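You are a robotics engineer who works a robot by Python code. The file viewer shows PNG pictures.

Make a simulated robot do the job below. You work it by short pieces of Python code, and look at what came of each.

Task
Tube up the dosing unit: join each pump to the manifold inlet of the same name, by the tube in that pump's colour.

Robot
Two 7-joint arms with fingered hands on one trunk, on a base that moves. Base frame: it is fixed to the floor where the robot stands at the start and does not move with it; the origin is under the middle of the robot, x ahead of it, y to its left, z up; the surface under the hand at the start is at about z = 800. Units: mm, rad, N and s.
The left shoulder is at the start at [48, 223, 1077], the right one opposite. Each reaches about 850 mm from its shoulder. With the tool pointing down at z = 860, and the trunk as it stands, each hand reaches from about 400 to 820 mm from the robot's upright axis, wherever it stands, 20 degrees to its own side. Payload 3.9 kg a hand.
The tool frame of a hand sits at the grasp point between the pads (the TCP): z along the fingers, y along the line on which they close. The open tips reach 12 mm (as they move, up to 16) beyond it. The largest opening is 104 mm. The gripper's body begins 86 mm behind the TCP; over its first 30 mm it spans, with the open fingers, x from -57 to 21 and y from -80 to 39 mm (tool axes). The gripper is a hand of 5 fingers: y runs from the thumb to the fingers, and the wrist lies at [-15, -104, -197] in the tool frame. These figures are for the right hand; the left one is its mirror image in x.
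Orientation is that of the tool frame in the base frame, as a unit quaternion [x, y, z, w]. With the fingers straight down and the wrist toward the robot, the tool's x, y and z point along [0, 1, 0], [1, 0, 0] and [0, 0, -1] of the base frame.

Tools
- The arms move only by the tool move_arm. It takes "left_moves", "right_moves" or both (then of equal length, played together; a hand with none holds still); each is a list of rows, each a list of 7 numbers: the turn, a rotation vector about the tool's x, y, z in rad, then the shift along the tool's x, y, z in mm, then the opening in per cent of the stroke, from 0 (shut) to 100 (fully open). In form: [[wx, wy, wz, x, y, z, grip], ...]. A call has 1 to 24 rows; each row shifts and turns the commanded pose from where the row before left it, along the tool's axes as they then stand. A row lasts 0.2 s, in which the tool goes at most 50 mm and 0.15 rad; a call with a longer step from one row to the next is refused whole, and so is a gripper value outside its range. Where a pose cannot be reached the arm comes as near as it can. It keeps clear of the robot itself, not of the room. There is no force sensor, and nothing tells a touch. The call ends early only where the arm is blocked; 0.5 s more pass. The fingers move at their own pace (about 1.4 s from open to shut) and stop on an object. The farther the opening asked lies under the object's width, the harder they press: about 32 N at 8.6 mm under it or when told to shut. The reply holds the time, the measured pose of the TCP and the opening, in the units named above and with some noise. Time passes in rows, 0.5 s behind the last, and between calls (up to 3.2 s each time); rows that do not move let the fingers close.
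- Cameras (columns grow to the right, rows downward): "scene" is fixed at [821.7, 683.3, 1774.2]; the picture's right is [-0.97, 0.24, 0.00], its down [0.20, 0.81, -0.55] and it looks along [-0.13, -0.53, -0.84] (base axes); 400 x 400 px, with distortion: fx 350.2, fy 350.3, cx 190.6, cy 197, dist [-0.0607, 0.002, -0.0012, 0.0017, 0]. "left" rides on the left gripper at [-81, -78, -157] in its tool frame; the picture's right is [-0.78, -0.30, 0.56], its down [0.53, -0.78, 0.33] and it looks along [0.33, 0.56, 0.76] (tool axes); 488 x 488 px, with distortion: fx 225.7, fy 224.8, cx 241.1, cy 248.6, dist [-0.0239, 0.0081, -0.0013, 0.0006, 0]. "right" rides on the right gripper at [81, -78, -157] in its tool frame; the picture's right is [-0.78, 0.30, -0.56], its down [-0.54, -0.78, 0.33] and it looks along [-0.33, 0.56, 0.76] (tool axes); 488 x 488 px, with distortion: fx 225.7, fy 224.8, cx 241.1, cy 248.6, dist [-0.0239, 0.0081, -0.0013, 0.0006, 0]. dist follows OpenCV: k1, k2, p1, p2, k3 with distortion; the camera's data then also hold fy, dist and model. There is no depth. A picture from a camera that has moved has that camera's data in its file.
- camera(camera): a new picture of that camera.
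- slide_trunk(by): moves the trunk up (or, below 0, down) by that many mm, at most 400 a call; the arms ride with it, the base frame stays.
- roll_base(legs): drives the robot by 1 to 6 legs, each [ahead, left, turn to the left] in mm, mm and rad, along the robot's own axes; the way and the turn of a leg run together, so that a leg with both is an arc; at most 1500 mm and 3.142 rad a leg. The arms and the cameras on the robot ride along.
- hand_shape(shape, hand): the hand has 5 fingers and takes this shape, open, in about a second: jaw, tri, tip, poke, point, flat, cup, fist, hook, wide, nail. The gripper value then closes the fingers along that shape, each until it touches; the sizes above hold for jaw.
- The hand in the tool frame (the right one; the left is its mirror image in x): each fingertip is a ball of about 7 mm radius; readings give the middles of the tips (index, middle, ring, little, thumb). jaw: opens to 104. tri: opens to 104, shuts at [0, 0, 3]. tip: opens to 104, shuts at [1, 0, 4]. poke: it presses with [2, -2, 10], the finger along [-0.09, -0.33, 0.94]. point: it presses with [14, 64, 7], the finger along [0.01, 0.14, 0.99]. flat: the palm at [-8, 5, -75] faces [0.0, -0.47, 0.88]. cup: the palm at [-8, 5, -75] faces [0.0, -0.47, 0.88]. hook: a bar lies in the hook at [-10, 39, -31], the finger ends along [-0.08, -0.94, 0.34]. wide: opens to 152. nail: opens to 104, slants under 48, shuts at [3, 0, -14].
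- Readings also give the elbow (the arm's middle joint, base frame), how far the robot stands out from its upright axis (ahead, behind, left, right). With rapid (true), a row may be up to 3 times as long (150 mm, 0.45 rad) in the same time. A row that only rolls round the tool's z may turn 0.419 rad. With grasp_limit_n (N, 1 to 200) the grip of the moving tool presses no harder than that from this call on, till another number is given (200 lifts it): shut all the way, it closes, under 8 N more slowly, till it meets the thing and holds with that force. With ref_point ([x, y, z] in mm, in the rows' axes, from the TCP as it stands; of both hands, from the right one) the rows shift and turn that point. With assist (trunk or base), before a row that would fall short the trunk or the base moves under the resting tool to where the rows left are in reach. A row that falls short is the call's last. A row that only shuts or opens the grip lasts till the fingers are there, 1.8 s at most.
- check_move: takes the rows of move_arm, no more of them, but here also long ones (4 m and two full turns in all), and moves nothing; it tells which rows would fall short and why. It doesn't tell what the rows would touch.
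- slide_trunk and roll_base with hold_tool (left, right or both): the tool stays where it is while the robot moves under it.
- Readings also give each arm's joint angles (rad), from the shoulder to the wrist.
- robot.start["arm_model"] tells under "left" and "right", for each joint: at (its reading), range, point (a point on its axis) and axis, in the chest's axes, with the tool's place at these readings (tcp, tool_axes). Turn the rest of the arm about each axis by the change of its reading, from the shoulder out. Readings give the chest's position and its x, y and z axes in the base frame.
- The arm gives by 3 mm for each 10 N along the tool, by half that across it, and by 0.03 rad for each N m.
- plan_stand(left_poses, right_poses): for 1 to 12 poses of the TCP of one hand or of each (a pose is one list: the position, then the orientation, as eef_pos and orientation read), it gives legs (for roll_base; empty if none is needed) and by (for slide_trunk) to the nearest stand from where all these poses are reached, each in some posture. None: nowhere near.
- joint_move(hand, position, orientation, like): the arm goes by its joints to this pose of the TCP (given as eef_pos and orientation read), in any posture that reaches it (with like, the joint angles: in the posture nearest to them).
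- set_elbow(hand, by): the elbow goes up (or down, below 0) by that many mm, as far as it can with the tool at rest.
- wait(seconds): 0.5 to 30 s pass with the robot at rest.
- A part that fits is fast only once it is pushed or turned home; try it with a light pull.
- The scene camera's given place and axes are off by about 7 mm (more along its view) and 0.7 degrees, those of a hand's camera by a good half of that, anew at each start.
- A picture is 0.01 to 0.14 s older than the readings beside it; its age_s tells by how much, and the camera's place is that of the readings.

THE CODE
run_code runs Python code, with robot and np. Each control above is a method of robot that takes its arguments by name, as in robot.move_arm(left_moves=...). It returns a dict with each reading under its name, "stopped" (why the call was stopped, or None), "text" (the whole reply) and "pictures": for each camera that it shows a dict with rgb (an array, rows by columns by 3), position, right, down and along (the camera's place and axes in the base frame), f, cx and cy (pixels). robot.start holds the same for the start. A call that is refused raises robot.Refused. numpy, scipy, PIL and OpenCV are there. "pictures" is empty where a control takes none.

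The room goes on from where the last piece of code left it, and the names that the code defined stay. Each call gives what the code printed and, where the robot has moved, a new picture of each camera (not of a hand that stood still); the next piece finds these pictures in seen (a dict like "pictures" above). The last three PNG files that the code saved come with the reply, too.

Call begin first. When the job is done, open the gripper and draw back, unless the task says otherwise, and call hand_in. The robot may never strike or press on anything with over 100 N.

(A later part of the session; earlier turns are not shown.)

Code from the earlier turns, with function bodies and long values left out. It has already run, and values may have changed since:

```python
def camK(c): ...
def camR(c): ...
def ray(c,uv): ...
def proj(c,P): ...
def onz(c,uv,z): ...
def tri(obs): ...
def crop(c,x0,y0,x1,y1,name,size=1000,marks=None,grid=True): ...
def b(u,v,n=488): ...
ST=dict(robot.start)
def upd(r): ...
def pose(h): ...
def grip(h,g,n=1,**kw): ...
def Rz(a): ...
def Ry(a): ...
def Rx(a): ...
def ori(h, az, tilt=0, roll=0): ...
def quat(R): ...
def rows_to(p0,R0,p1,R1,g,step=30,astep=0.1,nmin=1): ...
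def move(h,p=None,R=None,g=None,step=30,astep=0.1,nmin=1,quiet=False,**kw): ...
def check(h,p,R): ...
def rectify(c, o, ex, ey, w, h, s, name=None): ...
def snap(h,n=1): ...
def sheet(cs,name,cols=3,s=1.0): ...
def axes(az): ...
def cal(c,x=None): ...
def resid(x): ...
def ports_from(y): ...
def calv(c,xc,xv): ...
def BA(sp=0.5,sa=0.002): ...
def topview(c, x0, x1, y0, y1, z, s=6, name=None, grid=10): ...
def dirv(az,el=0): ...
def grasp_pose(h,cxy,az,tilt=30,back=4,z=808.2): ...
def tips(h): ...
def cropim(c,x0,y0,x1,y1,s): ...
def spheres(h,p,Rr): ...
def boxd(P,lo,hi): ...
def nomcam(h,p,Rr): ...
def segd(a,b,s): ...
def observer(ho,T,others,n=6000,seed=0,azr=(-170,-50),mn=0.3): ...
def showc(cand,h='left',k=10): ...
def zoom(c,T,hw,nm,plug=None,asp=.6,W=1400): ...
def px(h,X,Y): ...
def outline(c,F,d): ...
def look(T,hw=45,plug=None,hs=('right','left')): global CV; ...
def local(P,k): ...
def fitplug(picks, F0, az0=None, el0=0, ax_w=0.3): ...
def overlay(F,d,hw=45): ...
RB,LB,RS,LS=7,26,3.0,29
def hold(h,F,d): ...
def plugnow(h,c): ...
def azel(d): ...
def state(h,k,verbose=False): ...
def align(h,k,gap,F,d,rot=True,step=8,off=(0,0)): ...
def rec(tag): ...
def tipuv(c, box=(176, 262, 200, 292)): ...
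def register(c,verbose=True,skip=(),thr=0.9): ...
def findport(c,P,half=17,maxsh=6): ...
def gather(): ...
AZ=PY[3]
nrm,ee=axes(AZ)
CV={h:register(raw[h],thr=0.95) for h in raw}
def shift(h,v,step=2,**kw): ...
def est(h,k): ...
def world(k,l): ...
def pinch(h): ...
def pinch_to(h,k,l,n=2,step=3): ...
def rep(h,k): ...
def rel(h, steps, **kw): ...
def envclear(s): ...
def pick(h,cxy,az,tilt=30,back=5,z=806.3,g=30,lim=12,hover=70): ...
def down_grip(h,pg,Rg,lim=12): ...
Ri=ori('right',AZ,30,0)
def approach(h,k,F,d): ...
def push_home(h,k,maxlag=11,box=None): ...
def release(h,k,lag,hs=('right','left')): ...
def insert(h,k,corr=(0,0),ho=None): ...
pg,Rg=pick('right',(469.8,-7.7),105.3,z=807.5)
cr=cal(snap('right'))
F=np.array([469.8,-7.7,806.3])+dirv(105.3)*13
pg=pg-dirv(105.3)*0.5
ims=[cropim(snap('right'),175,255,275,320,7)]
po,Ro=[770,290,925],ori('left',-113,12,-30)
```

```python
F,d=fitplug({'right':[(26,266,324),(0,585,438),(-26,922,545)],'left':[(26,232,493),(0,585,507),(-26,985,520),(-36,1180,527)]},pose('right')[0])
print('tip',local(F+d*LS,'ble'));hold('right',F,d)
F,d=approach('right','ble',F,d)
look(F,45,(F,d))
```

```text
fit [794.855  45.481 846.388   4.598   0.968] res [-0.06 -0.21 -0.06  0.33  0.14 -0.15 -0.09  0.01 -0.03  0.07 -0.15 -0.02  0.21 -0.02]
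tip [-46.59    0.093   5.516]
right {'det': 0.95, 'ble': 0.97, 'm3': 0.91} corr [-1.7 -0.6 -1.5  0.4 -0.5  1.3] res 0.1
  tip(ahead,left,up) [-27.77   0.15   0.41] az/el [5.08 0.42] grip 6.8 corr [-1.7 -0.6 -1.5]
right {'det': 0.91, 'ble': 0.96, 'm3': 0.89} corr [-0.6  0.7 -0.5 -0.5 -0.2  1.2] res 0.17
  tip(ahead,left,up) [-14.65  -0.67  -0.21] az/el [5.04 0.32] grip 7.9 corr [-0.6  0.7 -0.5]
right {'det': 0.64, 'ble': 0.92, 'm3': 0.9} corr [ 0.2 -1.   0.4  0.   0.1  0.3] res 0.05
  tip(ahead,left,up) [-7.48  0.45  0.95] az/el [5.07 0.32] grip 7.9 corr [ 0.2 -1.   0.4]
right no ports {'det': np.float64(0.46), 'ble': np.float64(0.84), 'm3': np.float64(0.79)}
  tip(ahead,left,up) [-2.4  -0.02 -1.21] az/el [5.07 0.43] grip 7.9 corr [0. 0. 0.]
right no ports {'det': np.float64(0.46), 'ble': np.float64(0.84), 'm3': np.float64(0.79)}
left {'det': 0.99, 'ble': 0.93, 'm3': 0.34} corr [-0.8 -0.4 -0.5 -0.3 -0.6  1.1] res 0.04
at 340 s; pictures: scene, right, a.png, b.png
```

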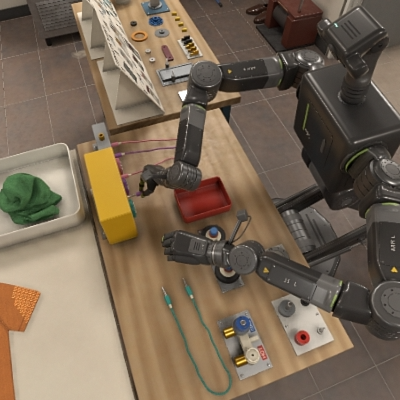

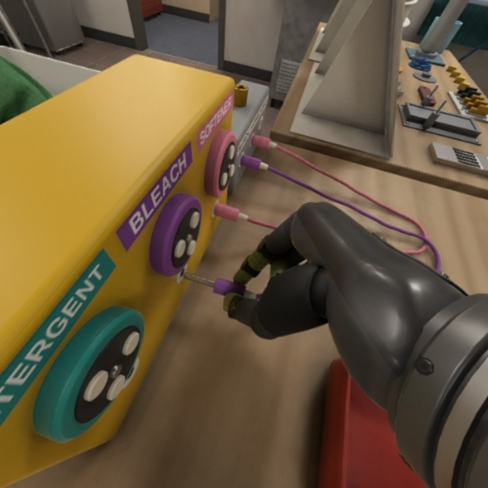

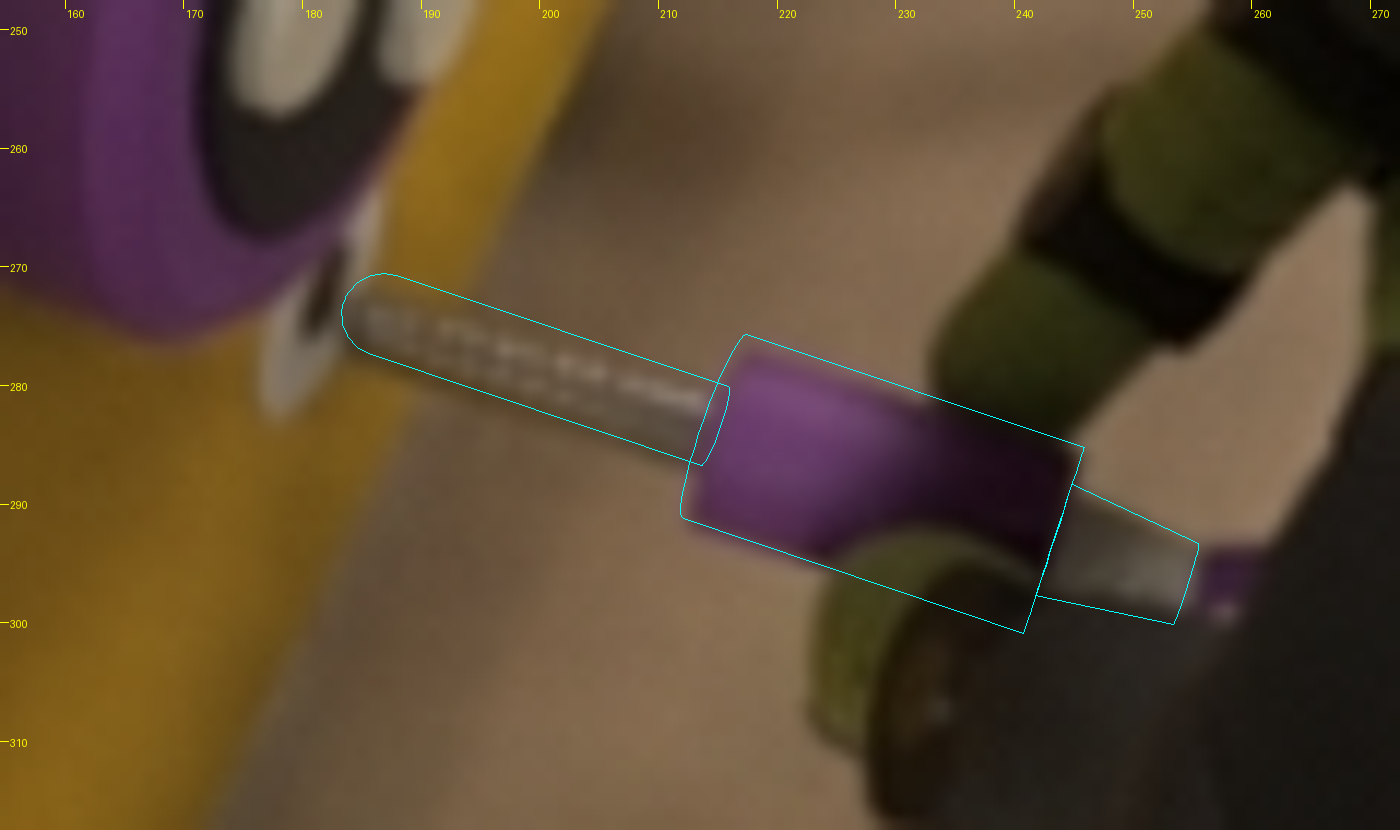

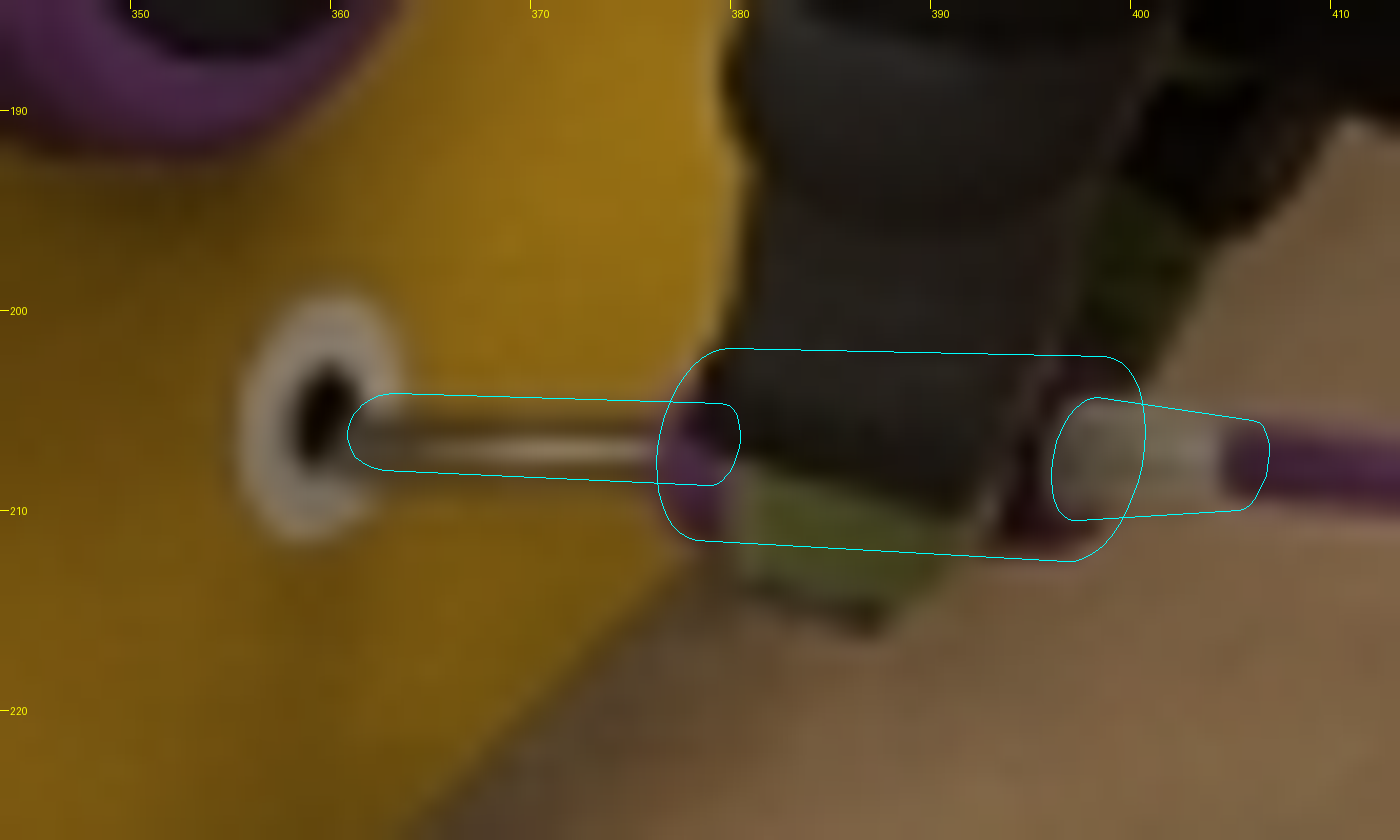

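```python
def offset(tip,hole):
    T,r1=tri([(CV[h],px(h,*u)) for h,u in tip.items()]);H,r2=tri([(CV[h],px(h,*u)) for h,u in hole.items()])
    v=T-H;l=np.array([v@nrm,-v@ee,v[2]]);print('tip centre - hole',l.round(2),r1,r2);return l
l=offset({'right':(382,327),'left':(390,446)},{'right':(322,293),'left':(323,420)})
rel('right',[(0,-l[1],-l[2])])
c,F,d=state('right','ble',True)
look(F,45,(F,d))
```

```text
tip centre - hole [-4.63 -0.22 -2.54] [0.0, 0.0] [0.2, 0.2]
right no ports {'det': np.float64(0.47), 'ble': np.float64(0.82), 'm3': np.float64(0.81)}
  tip(ahead,left,up) [-1.68  1.25  2.02] az/el [5.21 0.47] grip 7.9 corr [0. 0. 0.]
right no ports {'det': np.float64(0.47), 'ble': np.float64(0.82), 'm3': np.float64(0.81)}
left {'det': 0.99, 'ble': 0.94, 'm3': 0.37} corr [-0.8 -0.4 -0.5 -0.4 -0.6  1.3] res 0.06
at 340 s; pictures: scene, a.png, b.png
```

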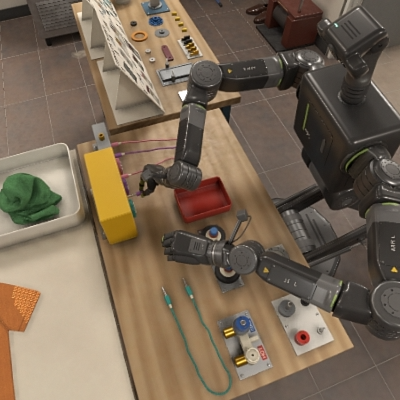

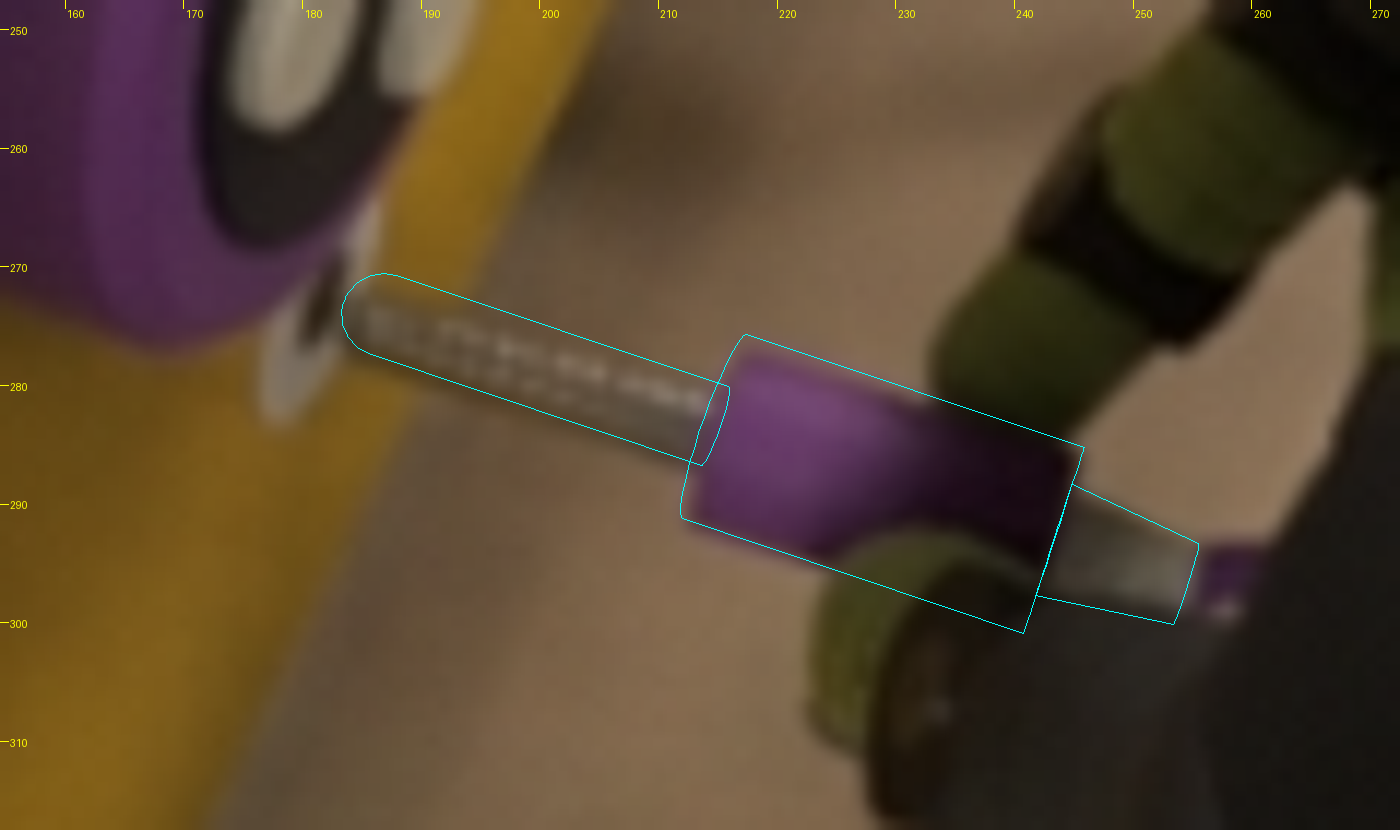

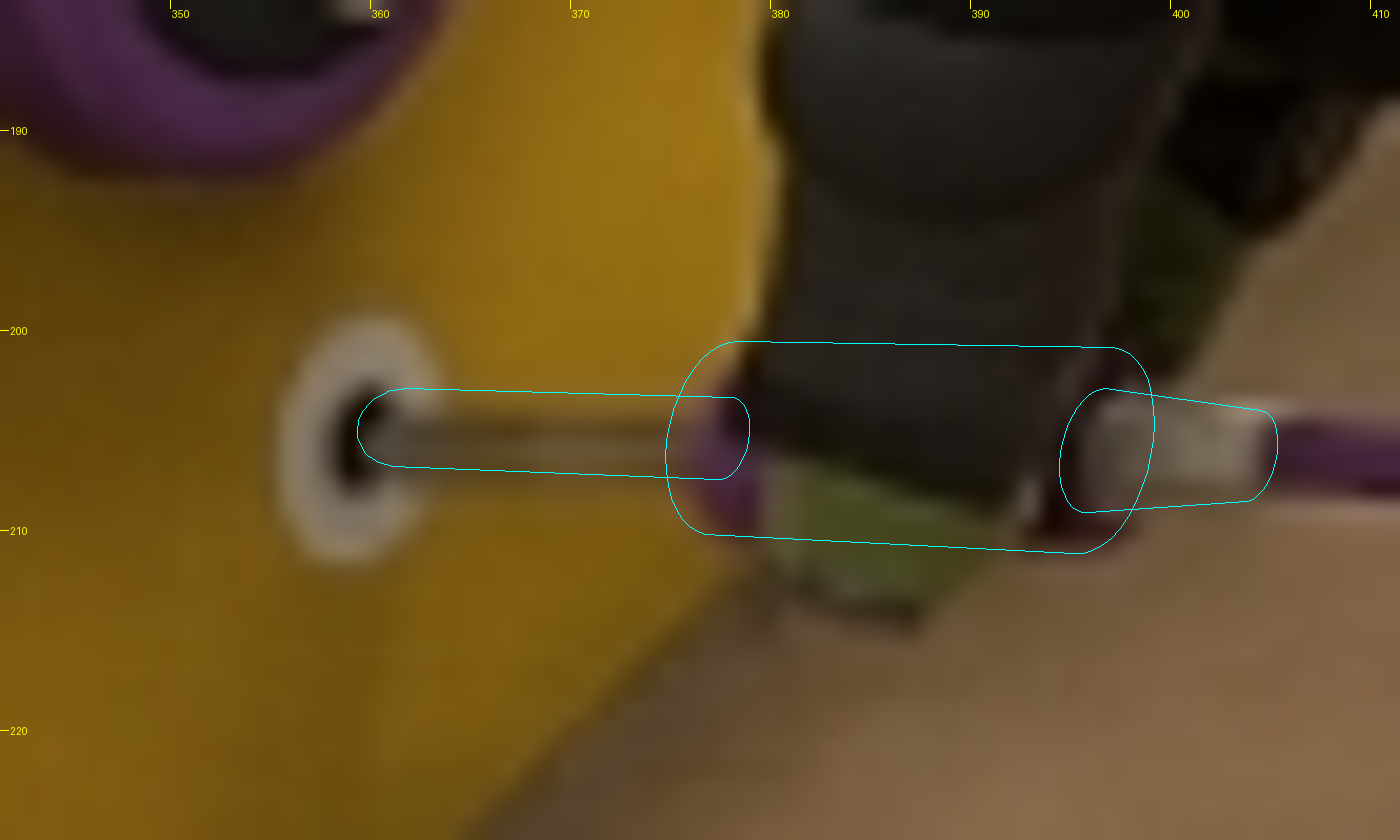

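```python
l=offset({'right':(382,327),'left':(405,448)},{'right':(322,302),'left':(360,440)})
insert('right','ble',(-l[1],-l[2]*0.7))
```

```text
tip centre - hole [-4.71  0.6  -0.03] [0.1, 0.1] [0.5, 0.5]
  est tip [9.1 0.3 1.9] body front [-19.9   0.3   1.7] [0.9, 11.0, 3.7] [1.9, -12.6, 3.4]
  est tip [15.2  1.2  2.6] body front [-13.8   1.3   2.5] [1.3, 9.9, 3.9] [0.8, -12.8, 2.5]
  pinch [-34.2  -2.2   5.3] tips [array([-33.2, -12.1,   5.1]), array([-34.3,  10.6,   6.1])] grip 7.0
at 343 s; pictures: scene, right, a.png
```

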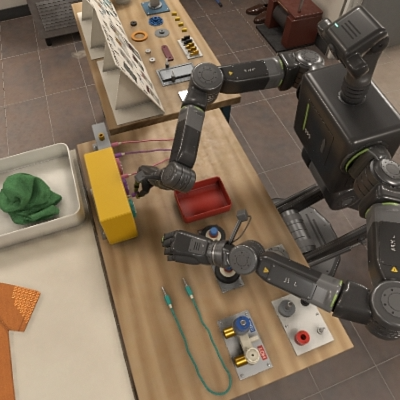

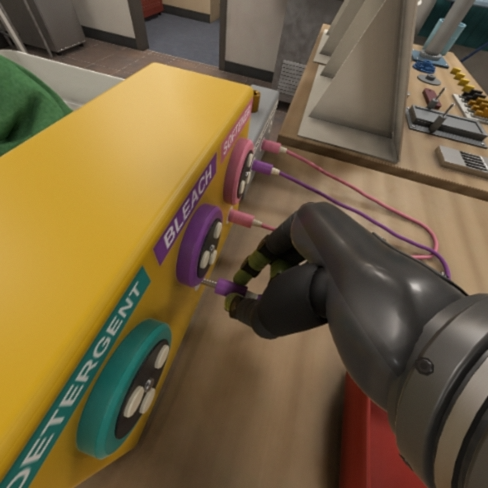

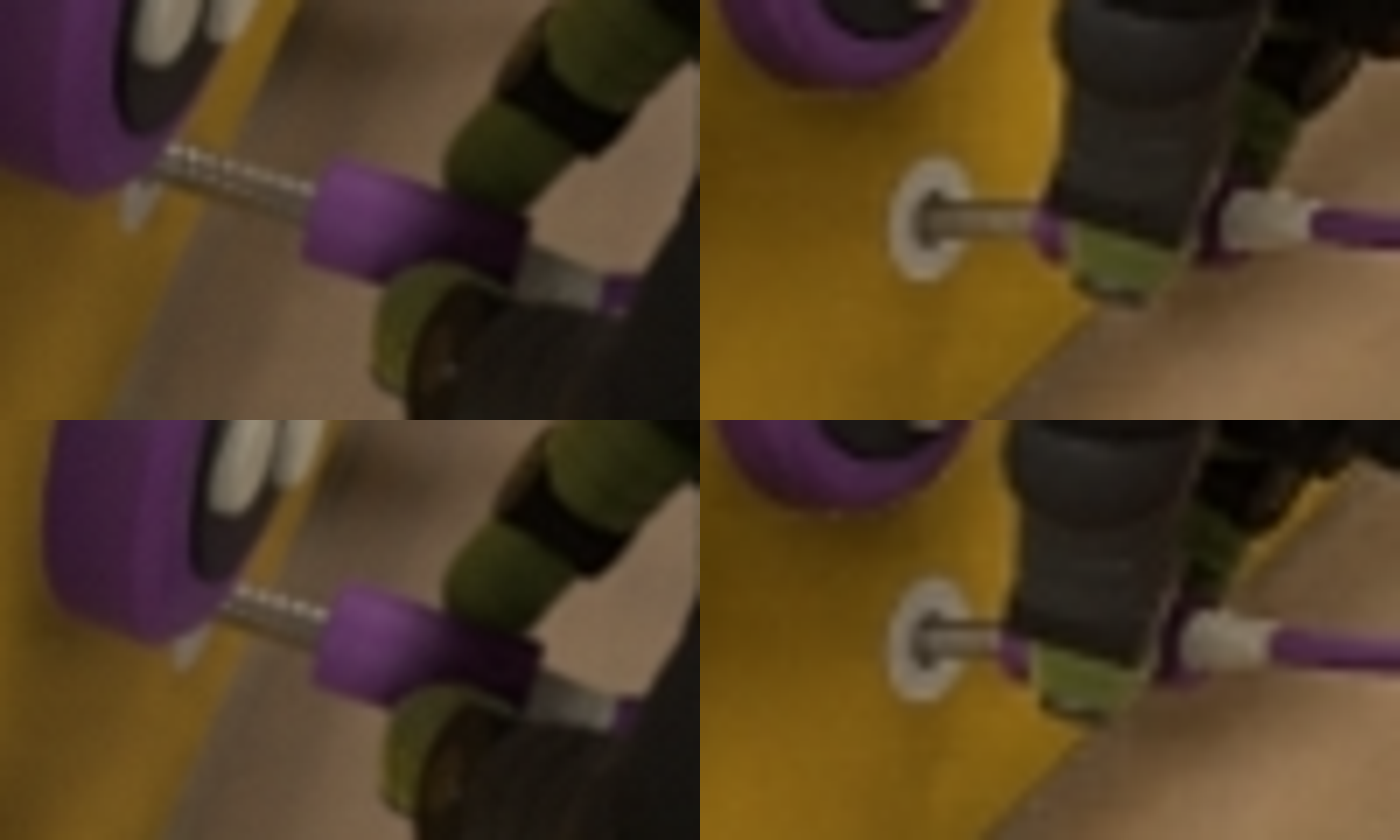

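```python
rel('right',[(-1,0,0)]*2)
grip('right',24)
pinch_to('right','ble',[-49,-1.2,-0.3],3,step=5)
lag=push_home('right','ble')
```

```text
pinch at [-48.4  -2.4   0.6]
  pinch [-48.6  -2.6   1. ] tips [array([-47.5,  -8.7,   1.2]), array([-48.9,   7.8,   0.9])] grip 0.0
  pinch [-47.4  -2.5   0.7] lag 1.8 tips [array([-46.3,  -8.7,   0.9]), array([-47.6,   7.9,   0.5])]
  pinch [-46.1  -2.   -0. ] lag 3.5 tips [array([-45.1,  -8.2,   0.2]), array([-47.1,   8. ,  -0.9])]
  pinch [-43.3  -2.3   1.1] lag 3.8 tips [array([-41.1,  -8. ,   0.5]), array([-44.3,   7.7,   0.2])]
  pinch [-43.7  -1.8   2. ] lag 7.1 tips [array([-42.9,  -7.9,   1. ]), array([-46.8,   8.3,   0.4])]
  pinch [-39.6  -2.1   1.4] lag 6.0 tips [array([-38.8,  -8.2,   0.4]), array([-42.8,   7.7,   0.1])]
  pinch [-36.5  -1.4   0.7] lag 6.0 tips [array([-35.9,  -7.3,   0. ]), array([-39.7,   8.4,  -0.6])]
  pinch [-33.4  -1.8   2.9] lag 5.8 tips [array([-32.8,  -7.7,   2.2]), array([-36.5,   8. ,   1.6])]
  pinch [-30.4  -1.2   2. ] lag 5.8 tips [array([-29.8,  -7.1,   1.3]), array([-33.6,   8.6,   0.7])]
  pinch [-29.7  -1.7   2.7] lag 8.2 tips [array([-29.1,  -7.6,   2. ]), array([-33.8,   6.6,   0.9])]
at 358 s; pictures: scene, right, c.png
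```

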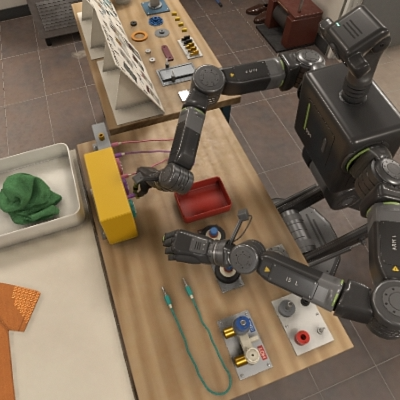

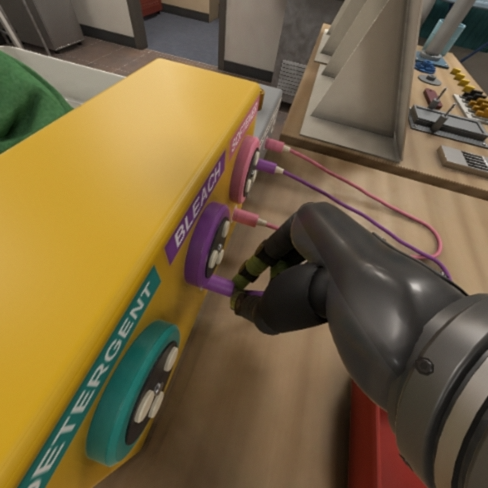

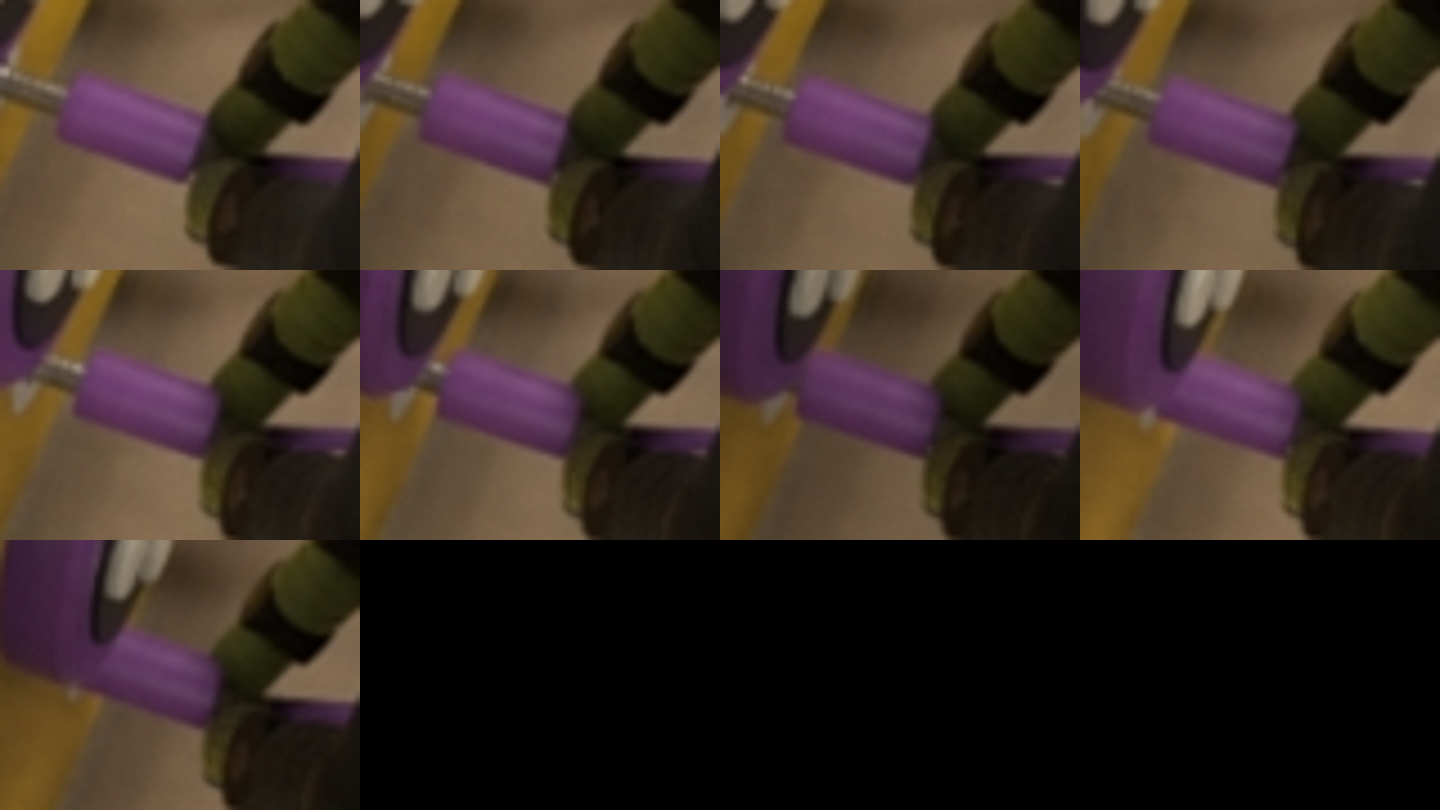

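```python
release('right','ble',lag)
```

```text
pinch [-31.5  -2.    1.7] tips [array([-29.7,  -8.5,   1.7]), array([-34.6,   6.9,   0.2])] grip 0.0
  pinch [-32.4  -2.7   1.3] tips [array([-30.9,  -9. ,   0.1]), array([-34.5,   8.3,   0.5])] grip 0.3
  moved(ahead,left,up) [-24.9  -1.   31.2] turn [-0.08 -0.11 -0.14] grip 24.5
right no ports {'det': np.float64(0.51), 'm3': np.float64(0.83)}
left {'det': 0.99, 'm3': 0.41} corr [-0.2  0.2 -0.5 -0.6 -0.4  0.1] res 0.05
at 364 s; pictures: scene, right, a.png, b.png
```

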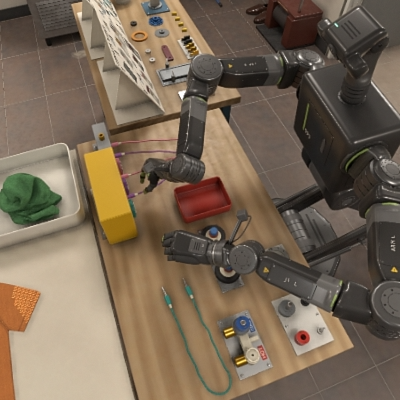

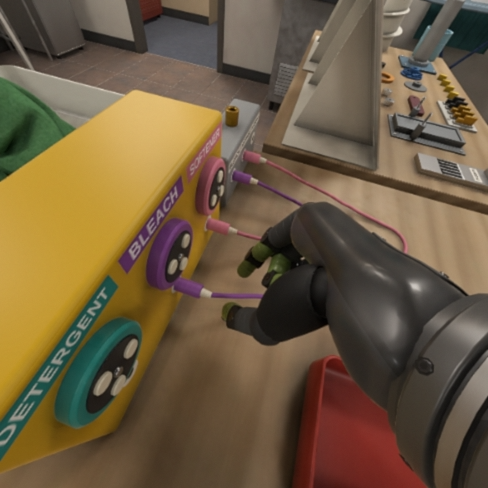

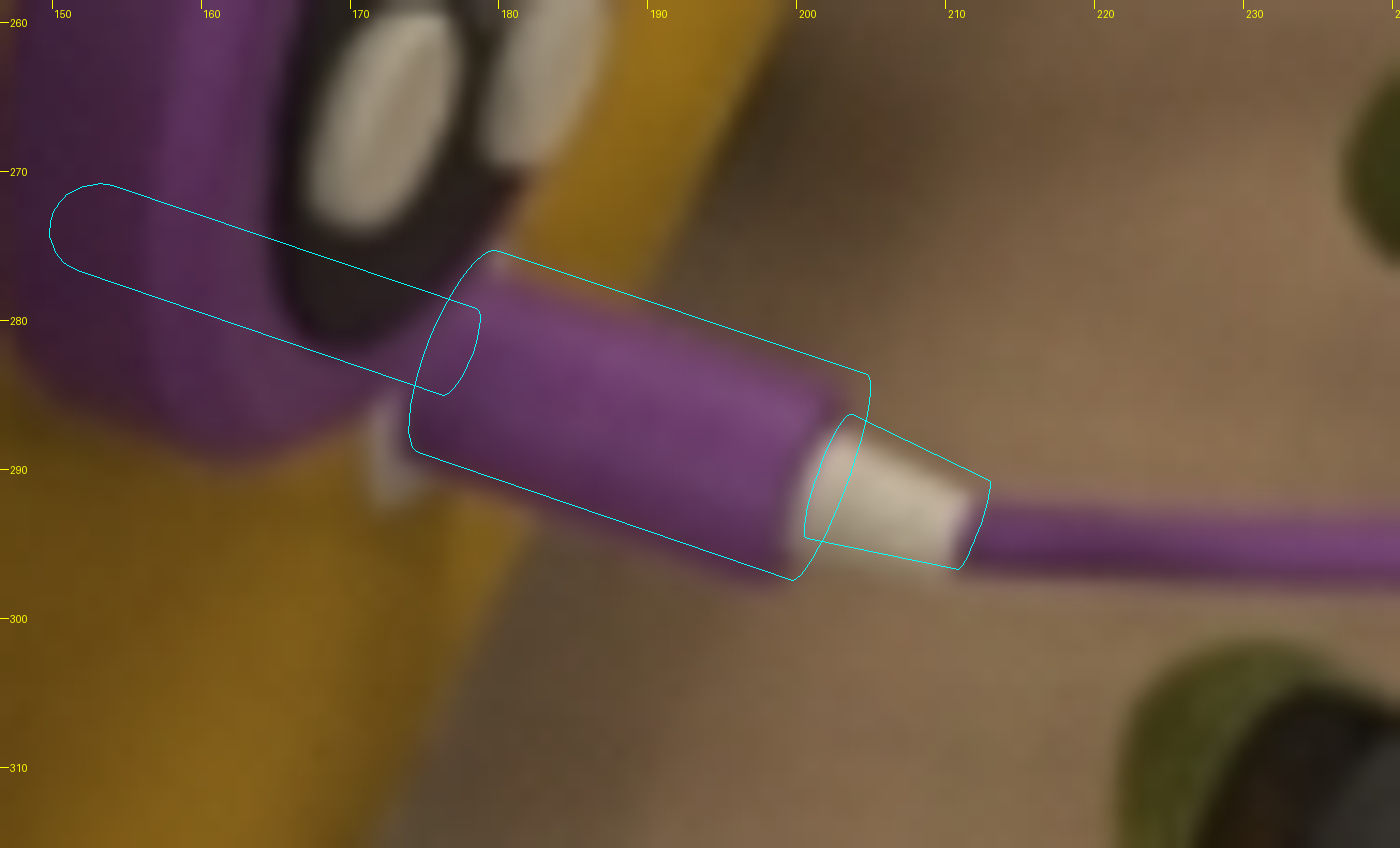

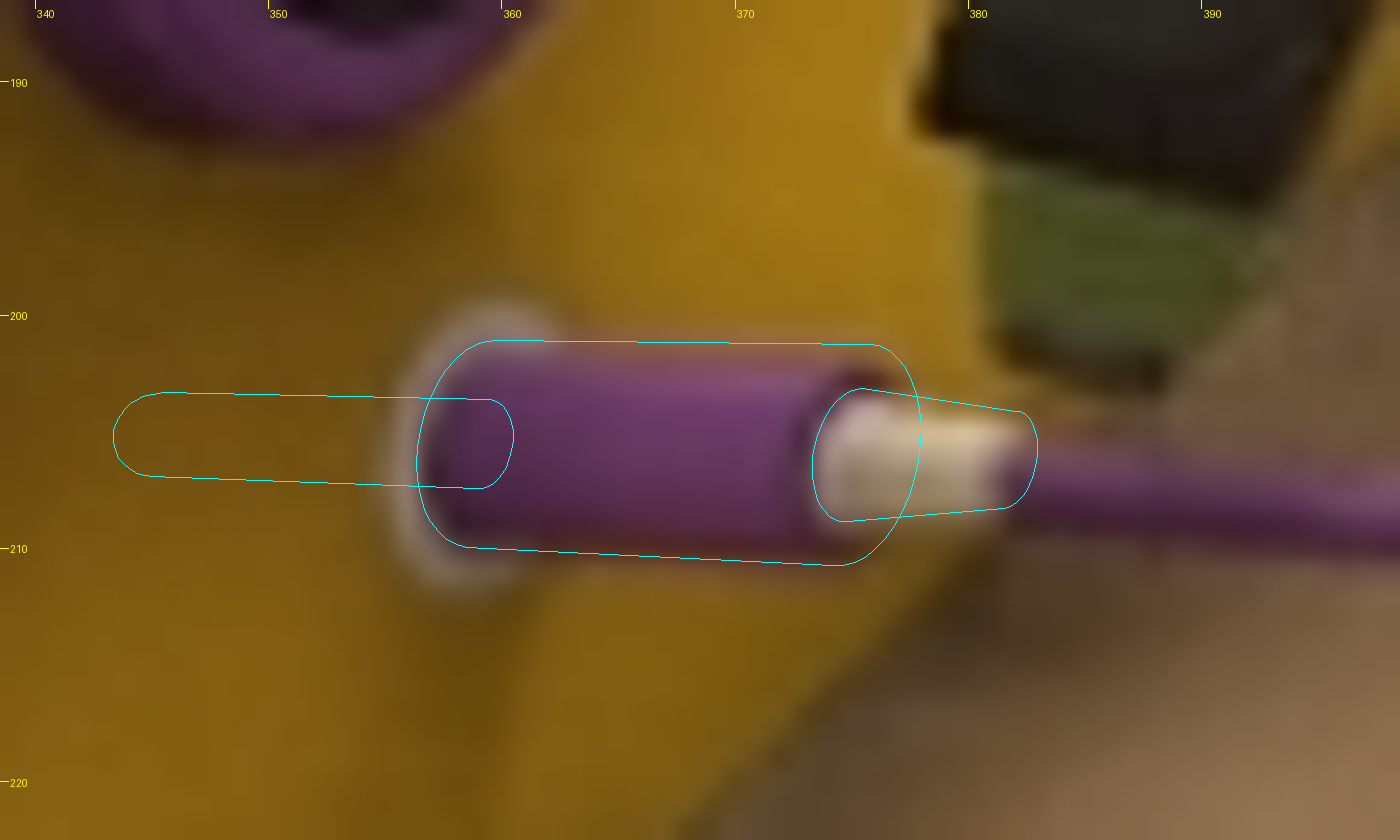

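```python
shift('right',-nrm*30+[0,0,50],step=20)
move('right',[720,-100,980],ori('right',70,25,0))
print(check('right',[775,-110,935],ori('right',120,12,-30))[:200])
move('left',[780,420,950],ori('left',-85,30,0));print(ST['left_elbow'])
cl=cal(snap('left'))
topview(cl,700,860,330,470,806.3,6,'a.png');
sc=robot.camera(camera='scene')['pictures']['scene'];crop(sc,80,100,280,300,'c.png',1000)
```

```text
moved(ahead,left,up) [-31.6   0.8  48.7] turn [-0.16 -0.12  0.19] grip 24.5
right at [ 720.8 -100.2  980.6] err [ 0.8 -0.2  0.6] ang 0.29 grip 24.5
every row is in reach
right fingertips at the last pose, as now bent (base frame): [[791.0, -99.0, 941.0], [762.0, -137.0, 972.0], [766.0, -156.0, 973.0], [770.0, -169.0, 977.0], [760.0, -117.0, 922.0
left at [779.9 420.5 950.1] err [-0.1  0.5  0.1] ang 0.35 grip 29.2
[378.5, 615.7, 1130.5]
at 371 s; pictures: scene, right, left, a.png, c.png
```

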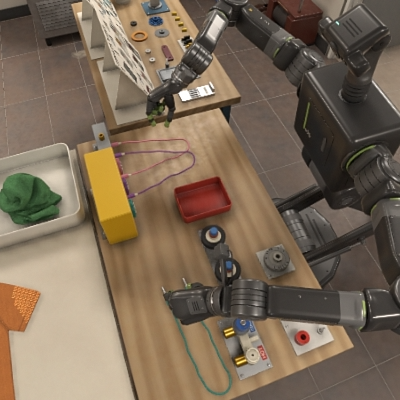

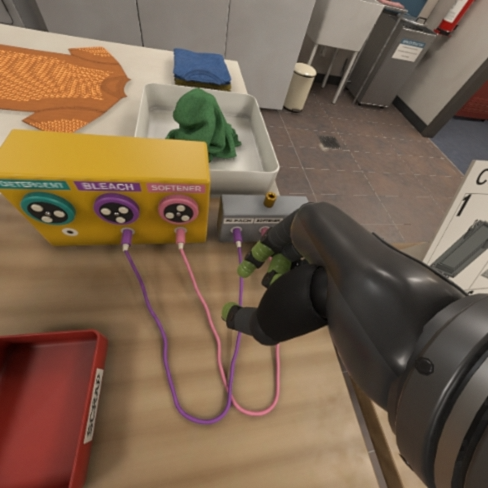

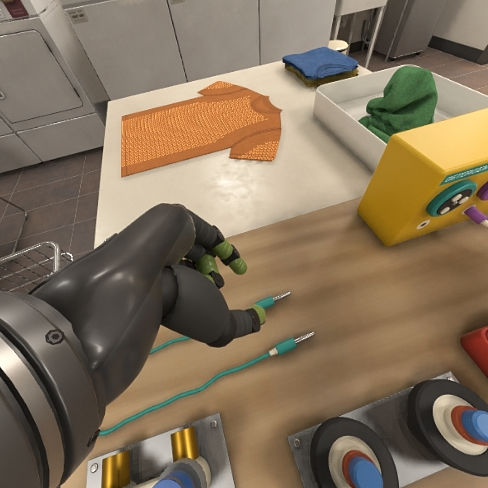

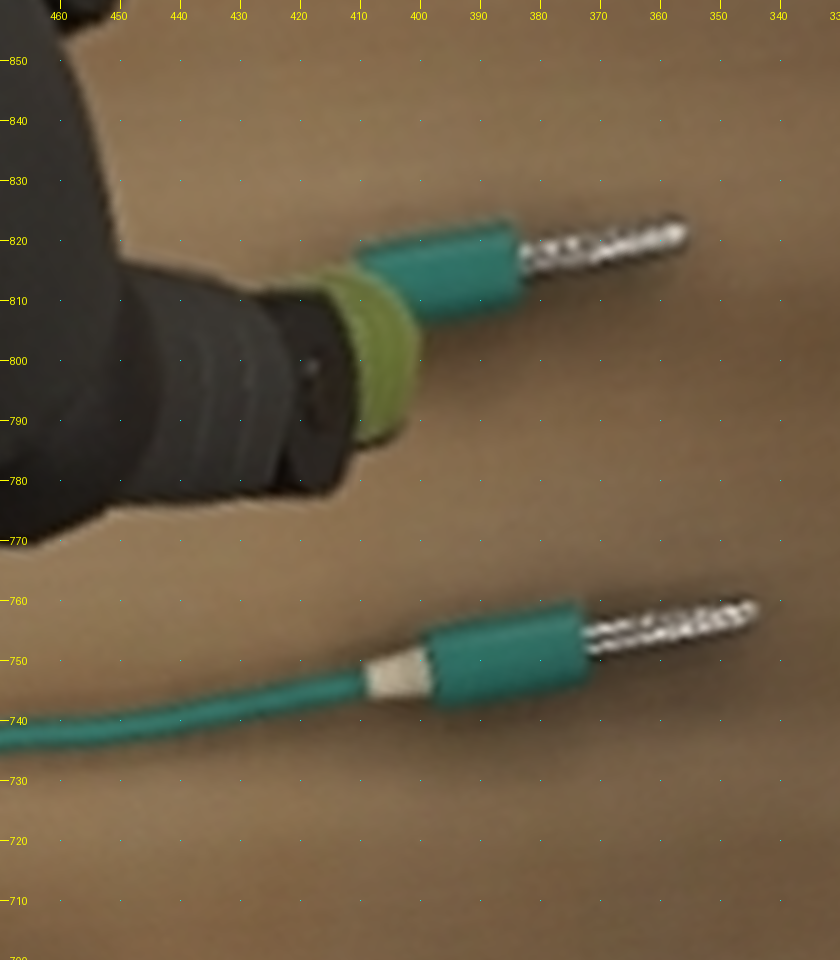

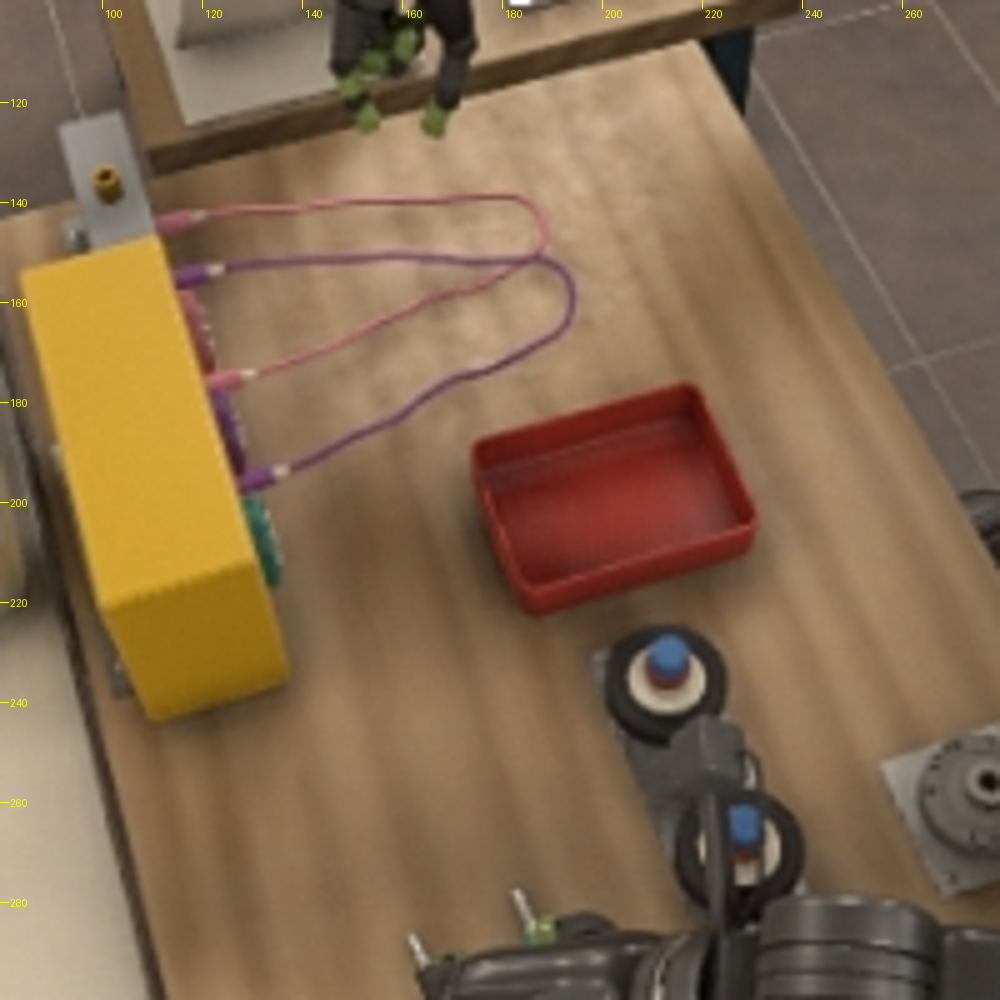

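```python
pg,Rg=pick('left',(814.3,396.3),-80,z=807.5)
print(ST['left_elbow'],ST['left_fingertips'])
cl=cal(snap('left'))
F=np.array([814.3,396.3,806.3])+dirv(-80)*13
zoom(cl,F,45,'a.png',(F,dirv(-80)))
```

```text
left at [812.5 404.2 880.4] err [-0.57   0.925  0.292] ang 0.18 grip 29.2
left at [813.2 403.5 827.2] err [ 0.13   0.225 -0.908] ang 0.18 grip 29.2
left at [812.3 403.4 818.4] err [-0.77   0.125  1.292] ang 0.19 grip 29.2
[429.2, 593.4, 1102.8] [[-0.2, 22.8, 4.2], [8.6, -3.4, -46.9], [24.7, -7.7, -55.5], [35.7, -8.3, -61.8], [0.4, -23.7, 4.1]]
at 374 s; pictures: scene, left, a.png
```

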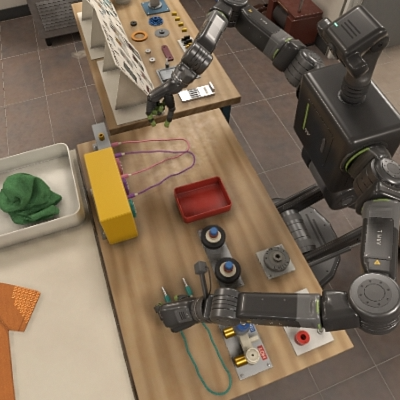

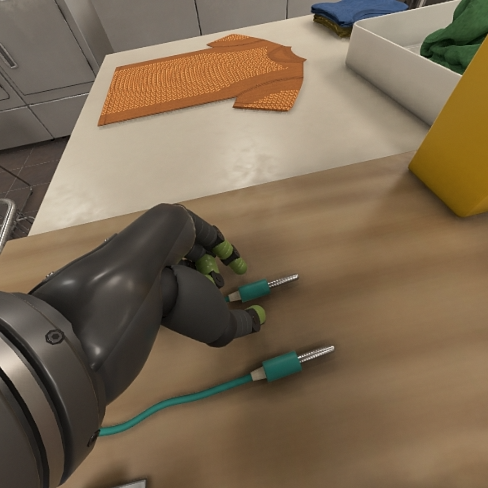

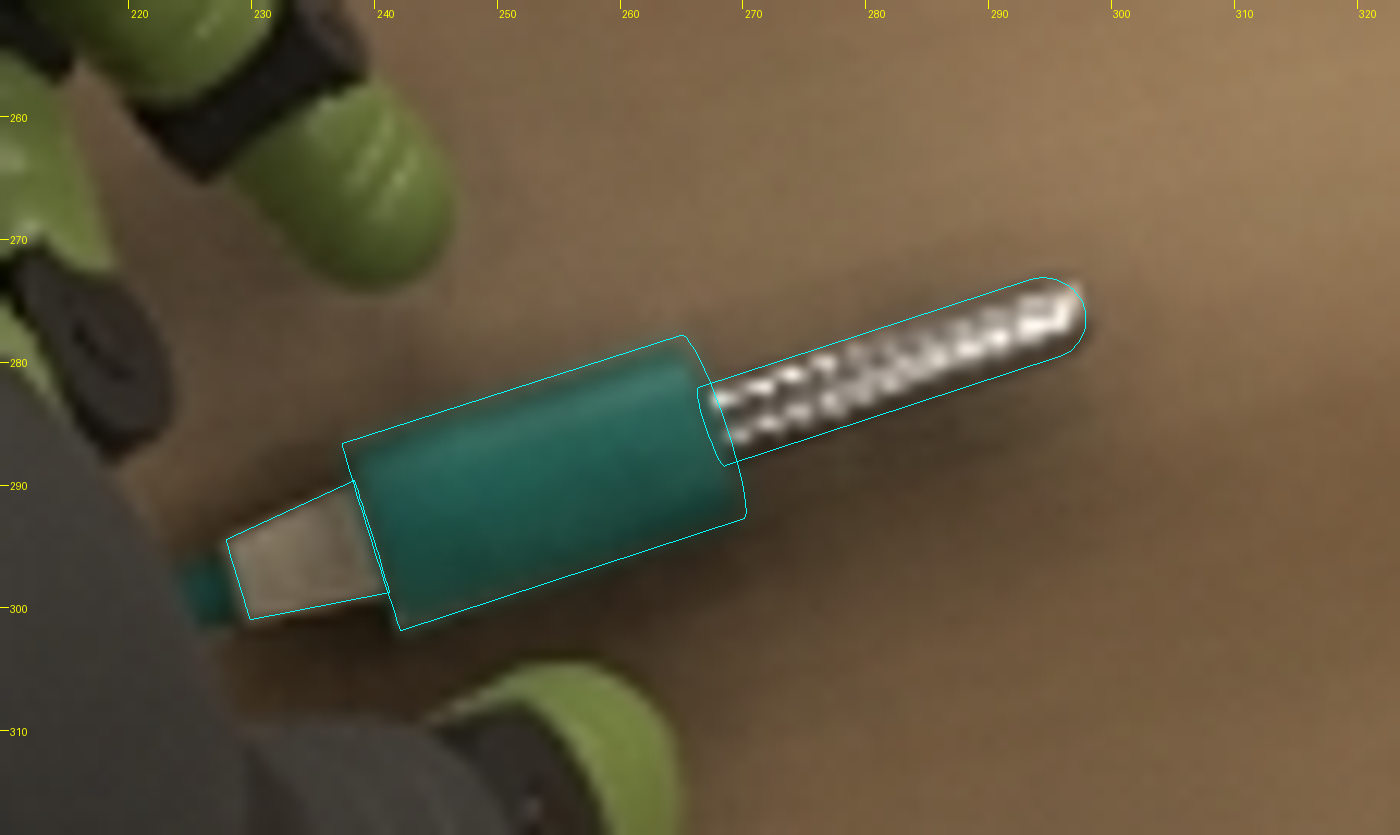

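```python
down_grip('left',pg,Rg)
LBX=(207,255,307,320)
ims=[cropim(snap('left'),*LBX,7)]
shift('left',[0,0,60],step=8)
ims.append(cropim(snap('left'),*LBX,7))
RiL=ori('left',AZ,30,0)
move('left',[785,270,885],ori('left',-60,30,0),step=12,astep=.07)
ims.append(cropim(snap('left'),*LBX,7))
print(ST['left_fingertips'][0],ST['left_fingertips'][4],ST['left_elbow'])
sheet(ims,'a.png',2)
print(check('left',world('det',[-98,0,22]),RiL)[:200]);print(check('left',world('det',[-25,0,3]),RiL)[:200])
```

```text
left at [813.2 403.6 812.4] err [0.13  0.325 2.292] ang 0.19 grip 30.0
  tips z [808.8 810.3]
  tips z [810.5 811. ] grip 10.1 [-1.1, 8.8, 3.5] [-1.9, -14.8, 3.5]
  moved(ahead,left,up) [-1.6 -1.6 56.6] turn [ 0.02 -0.02 -0.08] grip 9.9
left at [783.3 271.3 885. ] err [-1.7  1.3  0. ] ang 0.4 grip 9.8
[-1.1, 10.0, 4.0] [-2.1, -13.9, 3.2] [469.3, 552.2, 1137.6]
left hand would fall short: row 2 (row 2: joint 6, 7 at its end (1 is at the shoulder); short by 9.0 mm and 0.07 rad; another posture of the arm reaches the last pose; with assist the robot looks for 
every row is in reach
left fingertips at the last pose, as now bent (base frame): [[842.0, 142.0, 841.0], [804.0, 127.0, 890.0], [786.0, 123.0, 888.0], [774.0, 120.0, 886.0], [844.0, 118.0, 843.0]]
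at 382 s; pictures: scene, left, a.png
```

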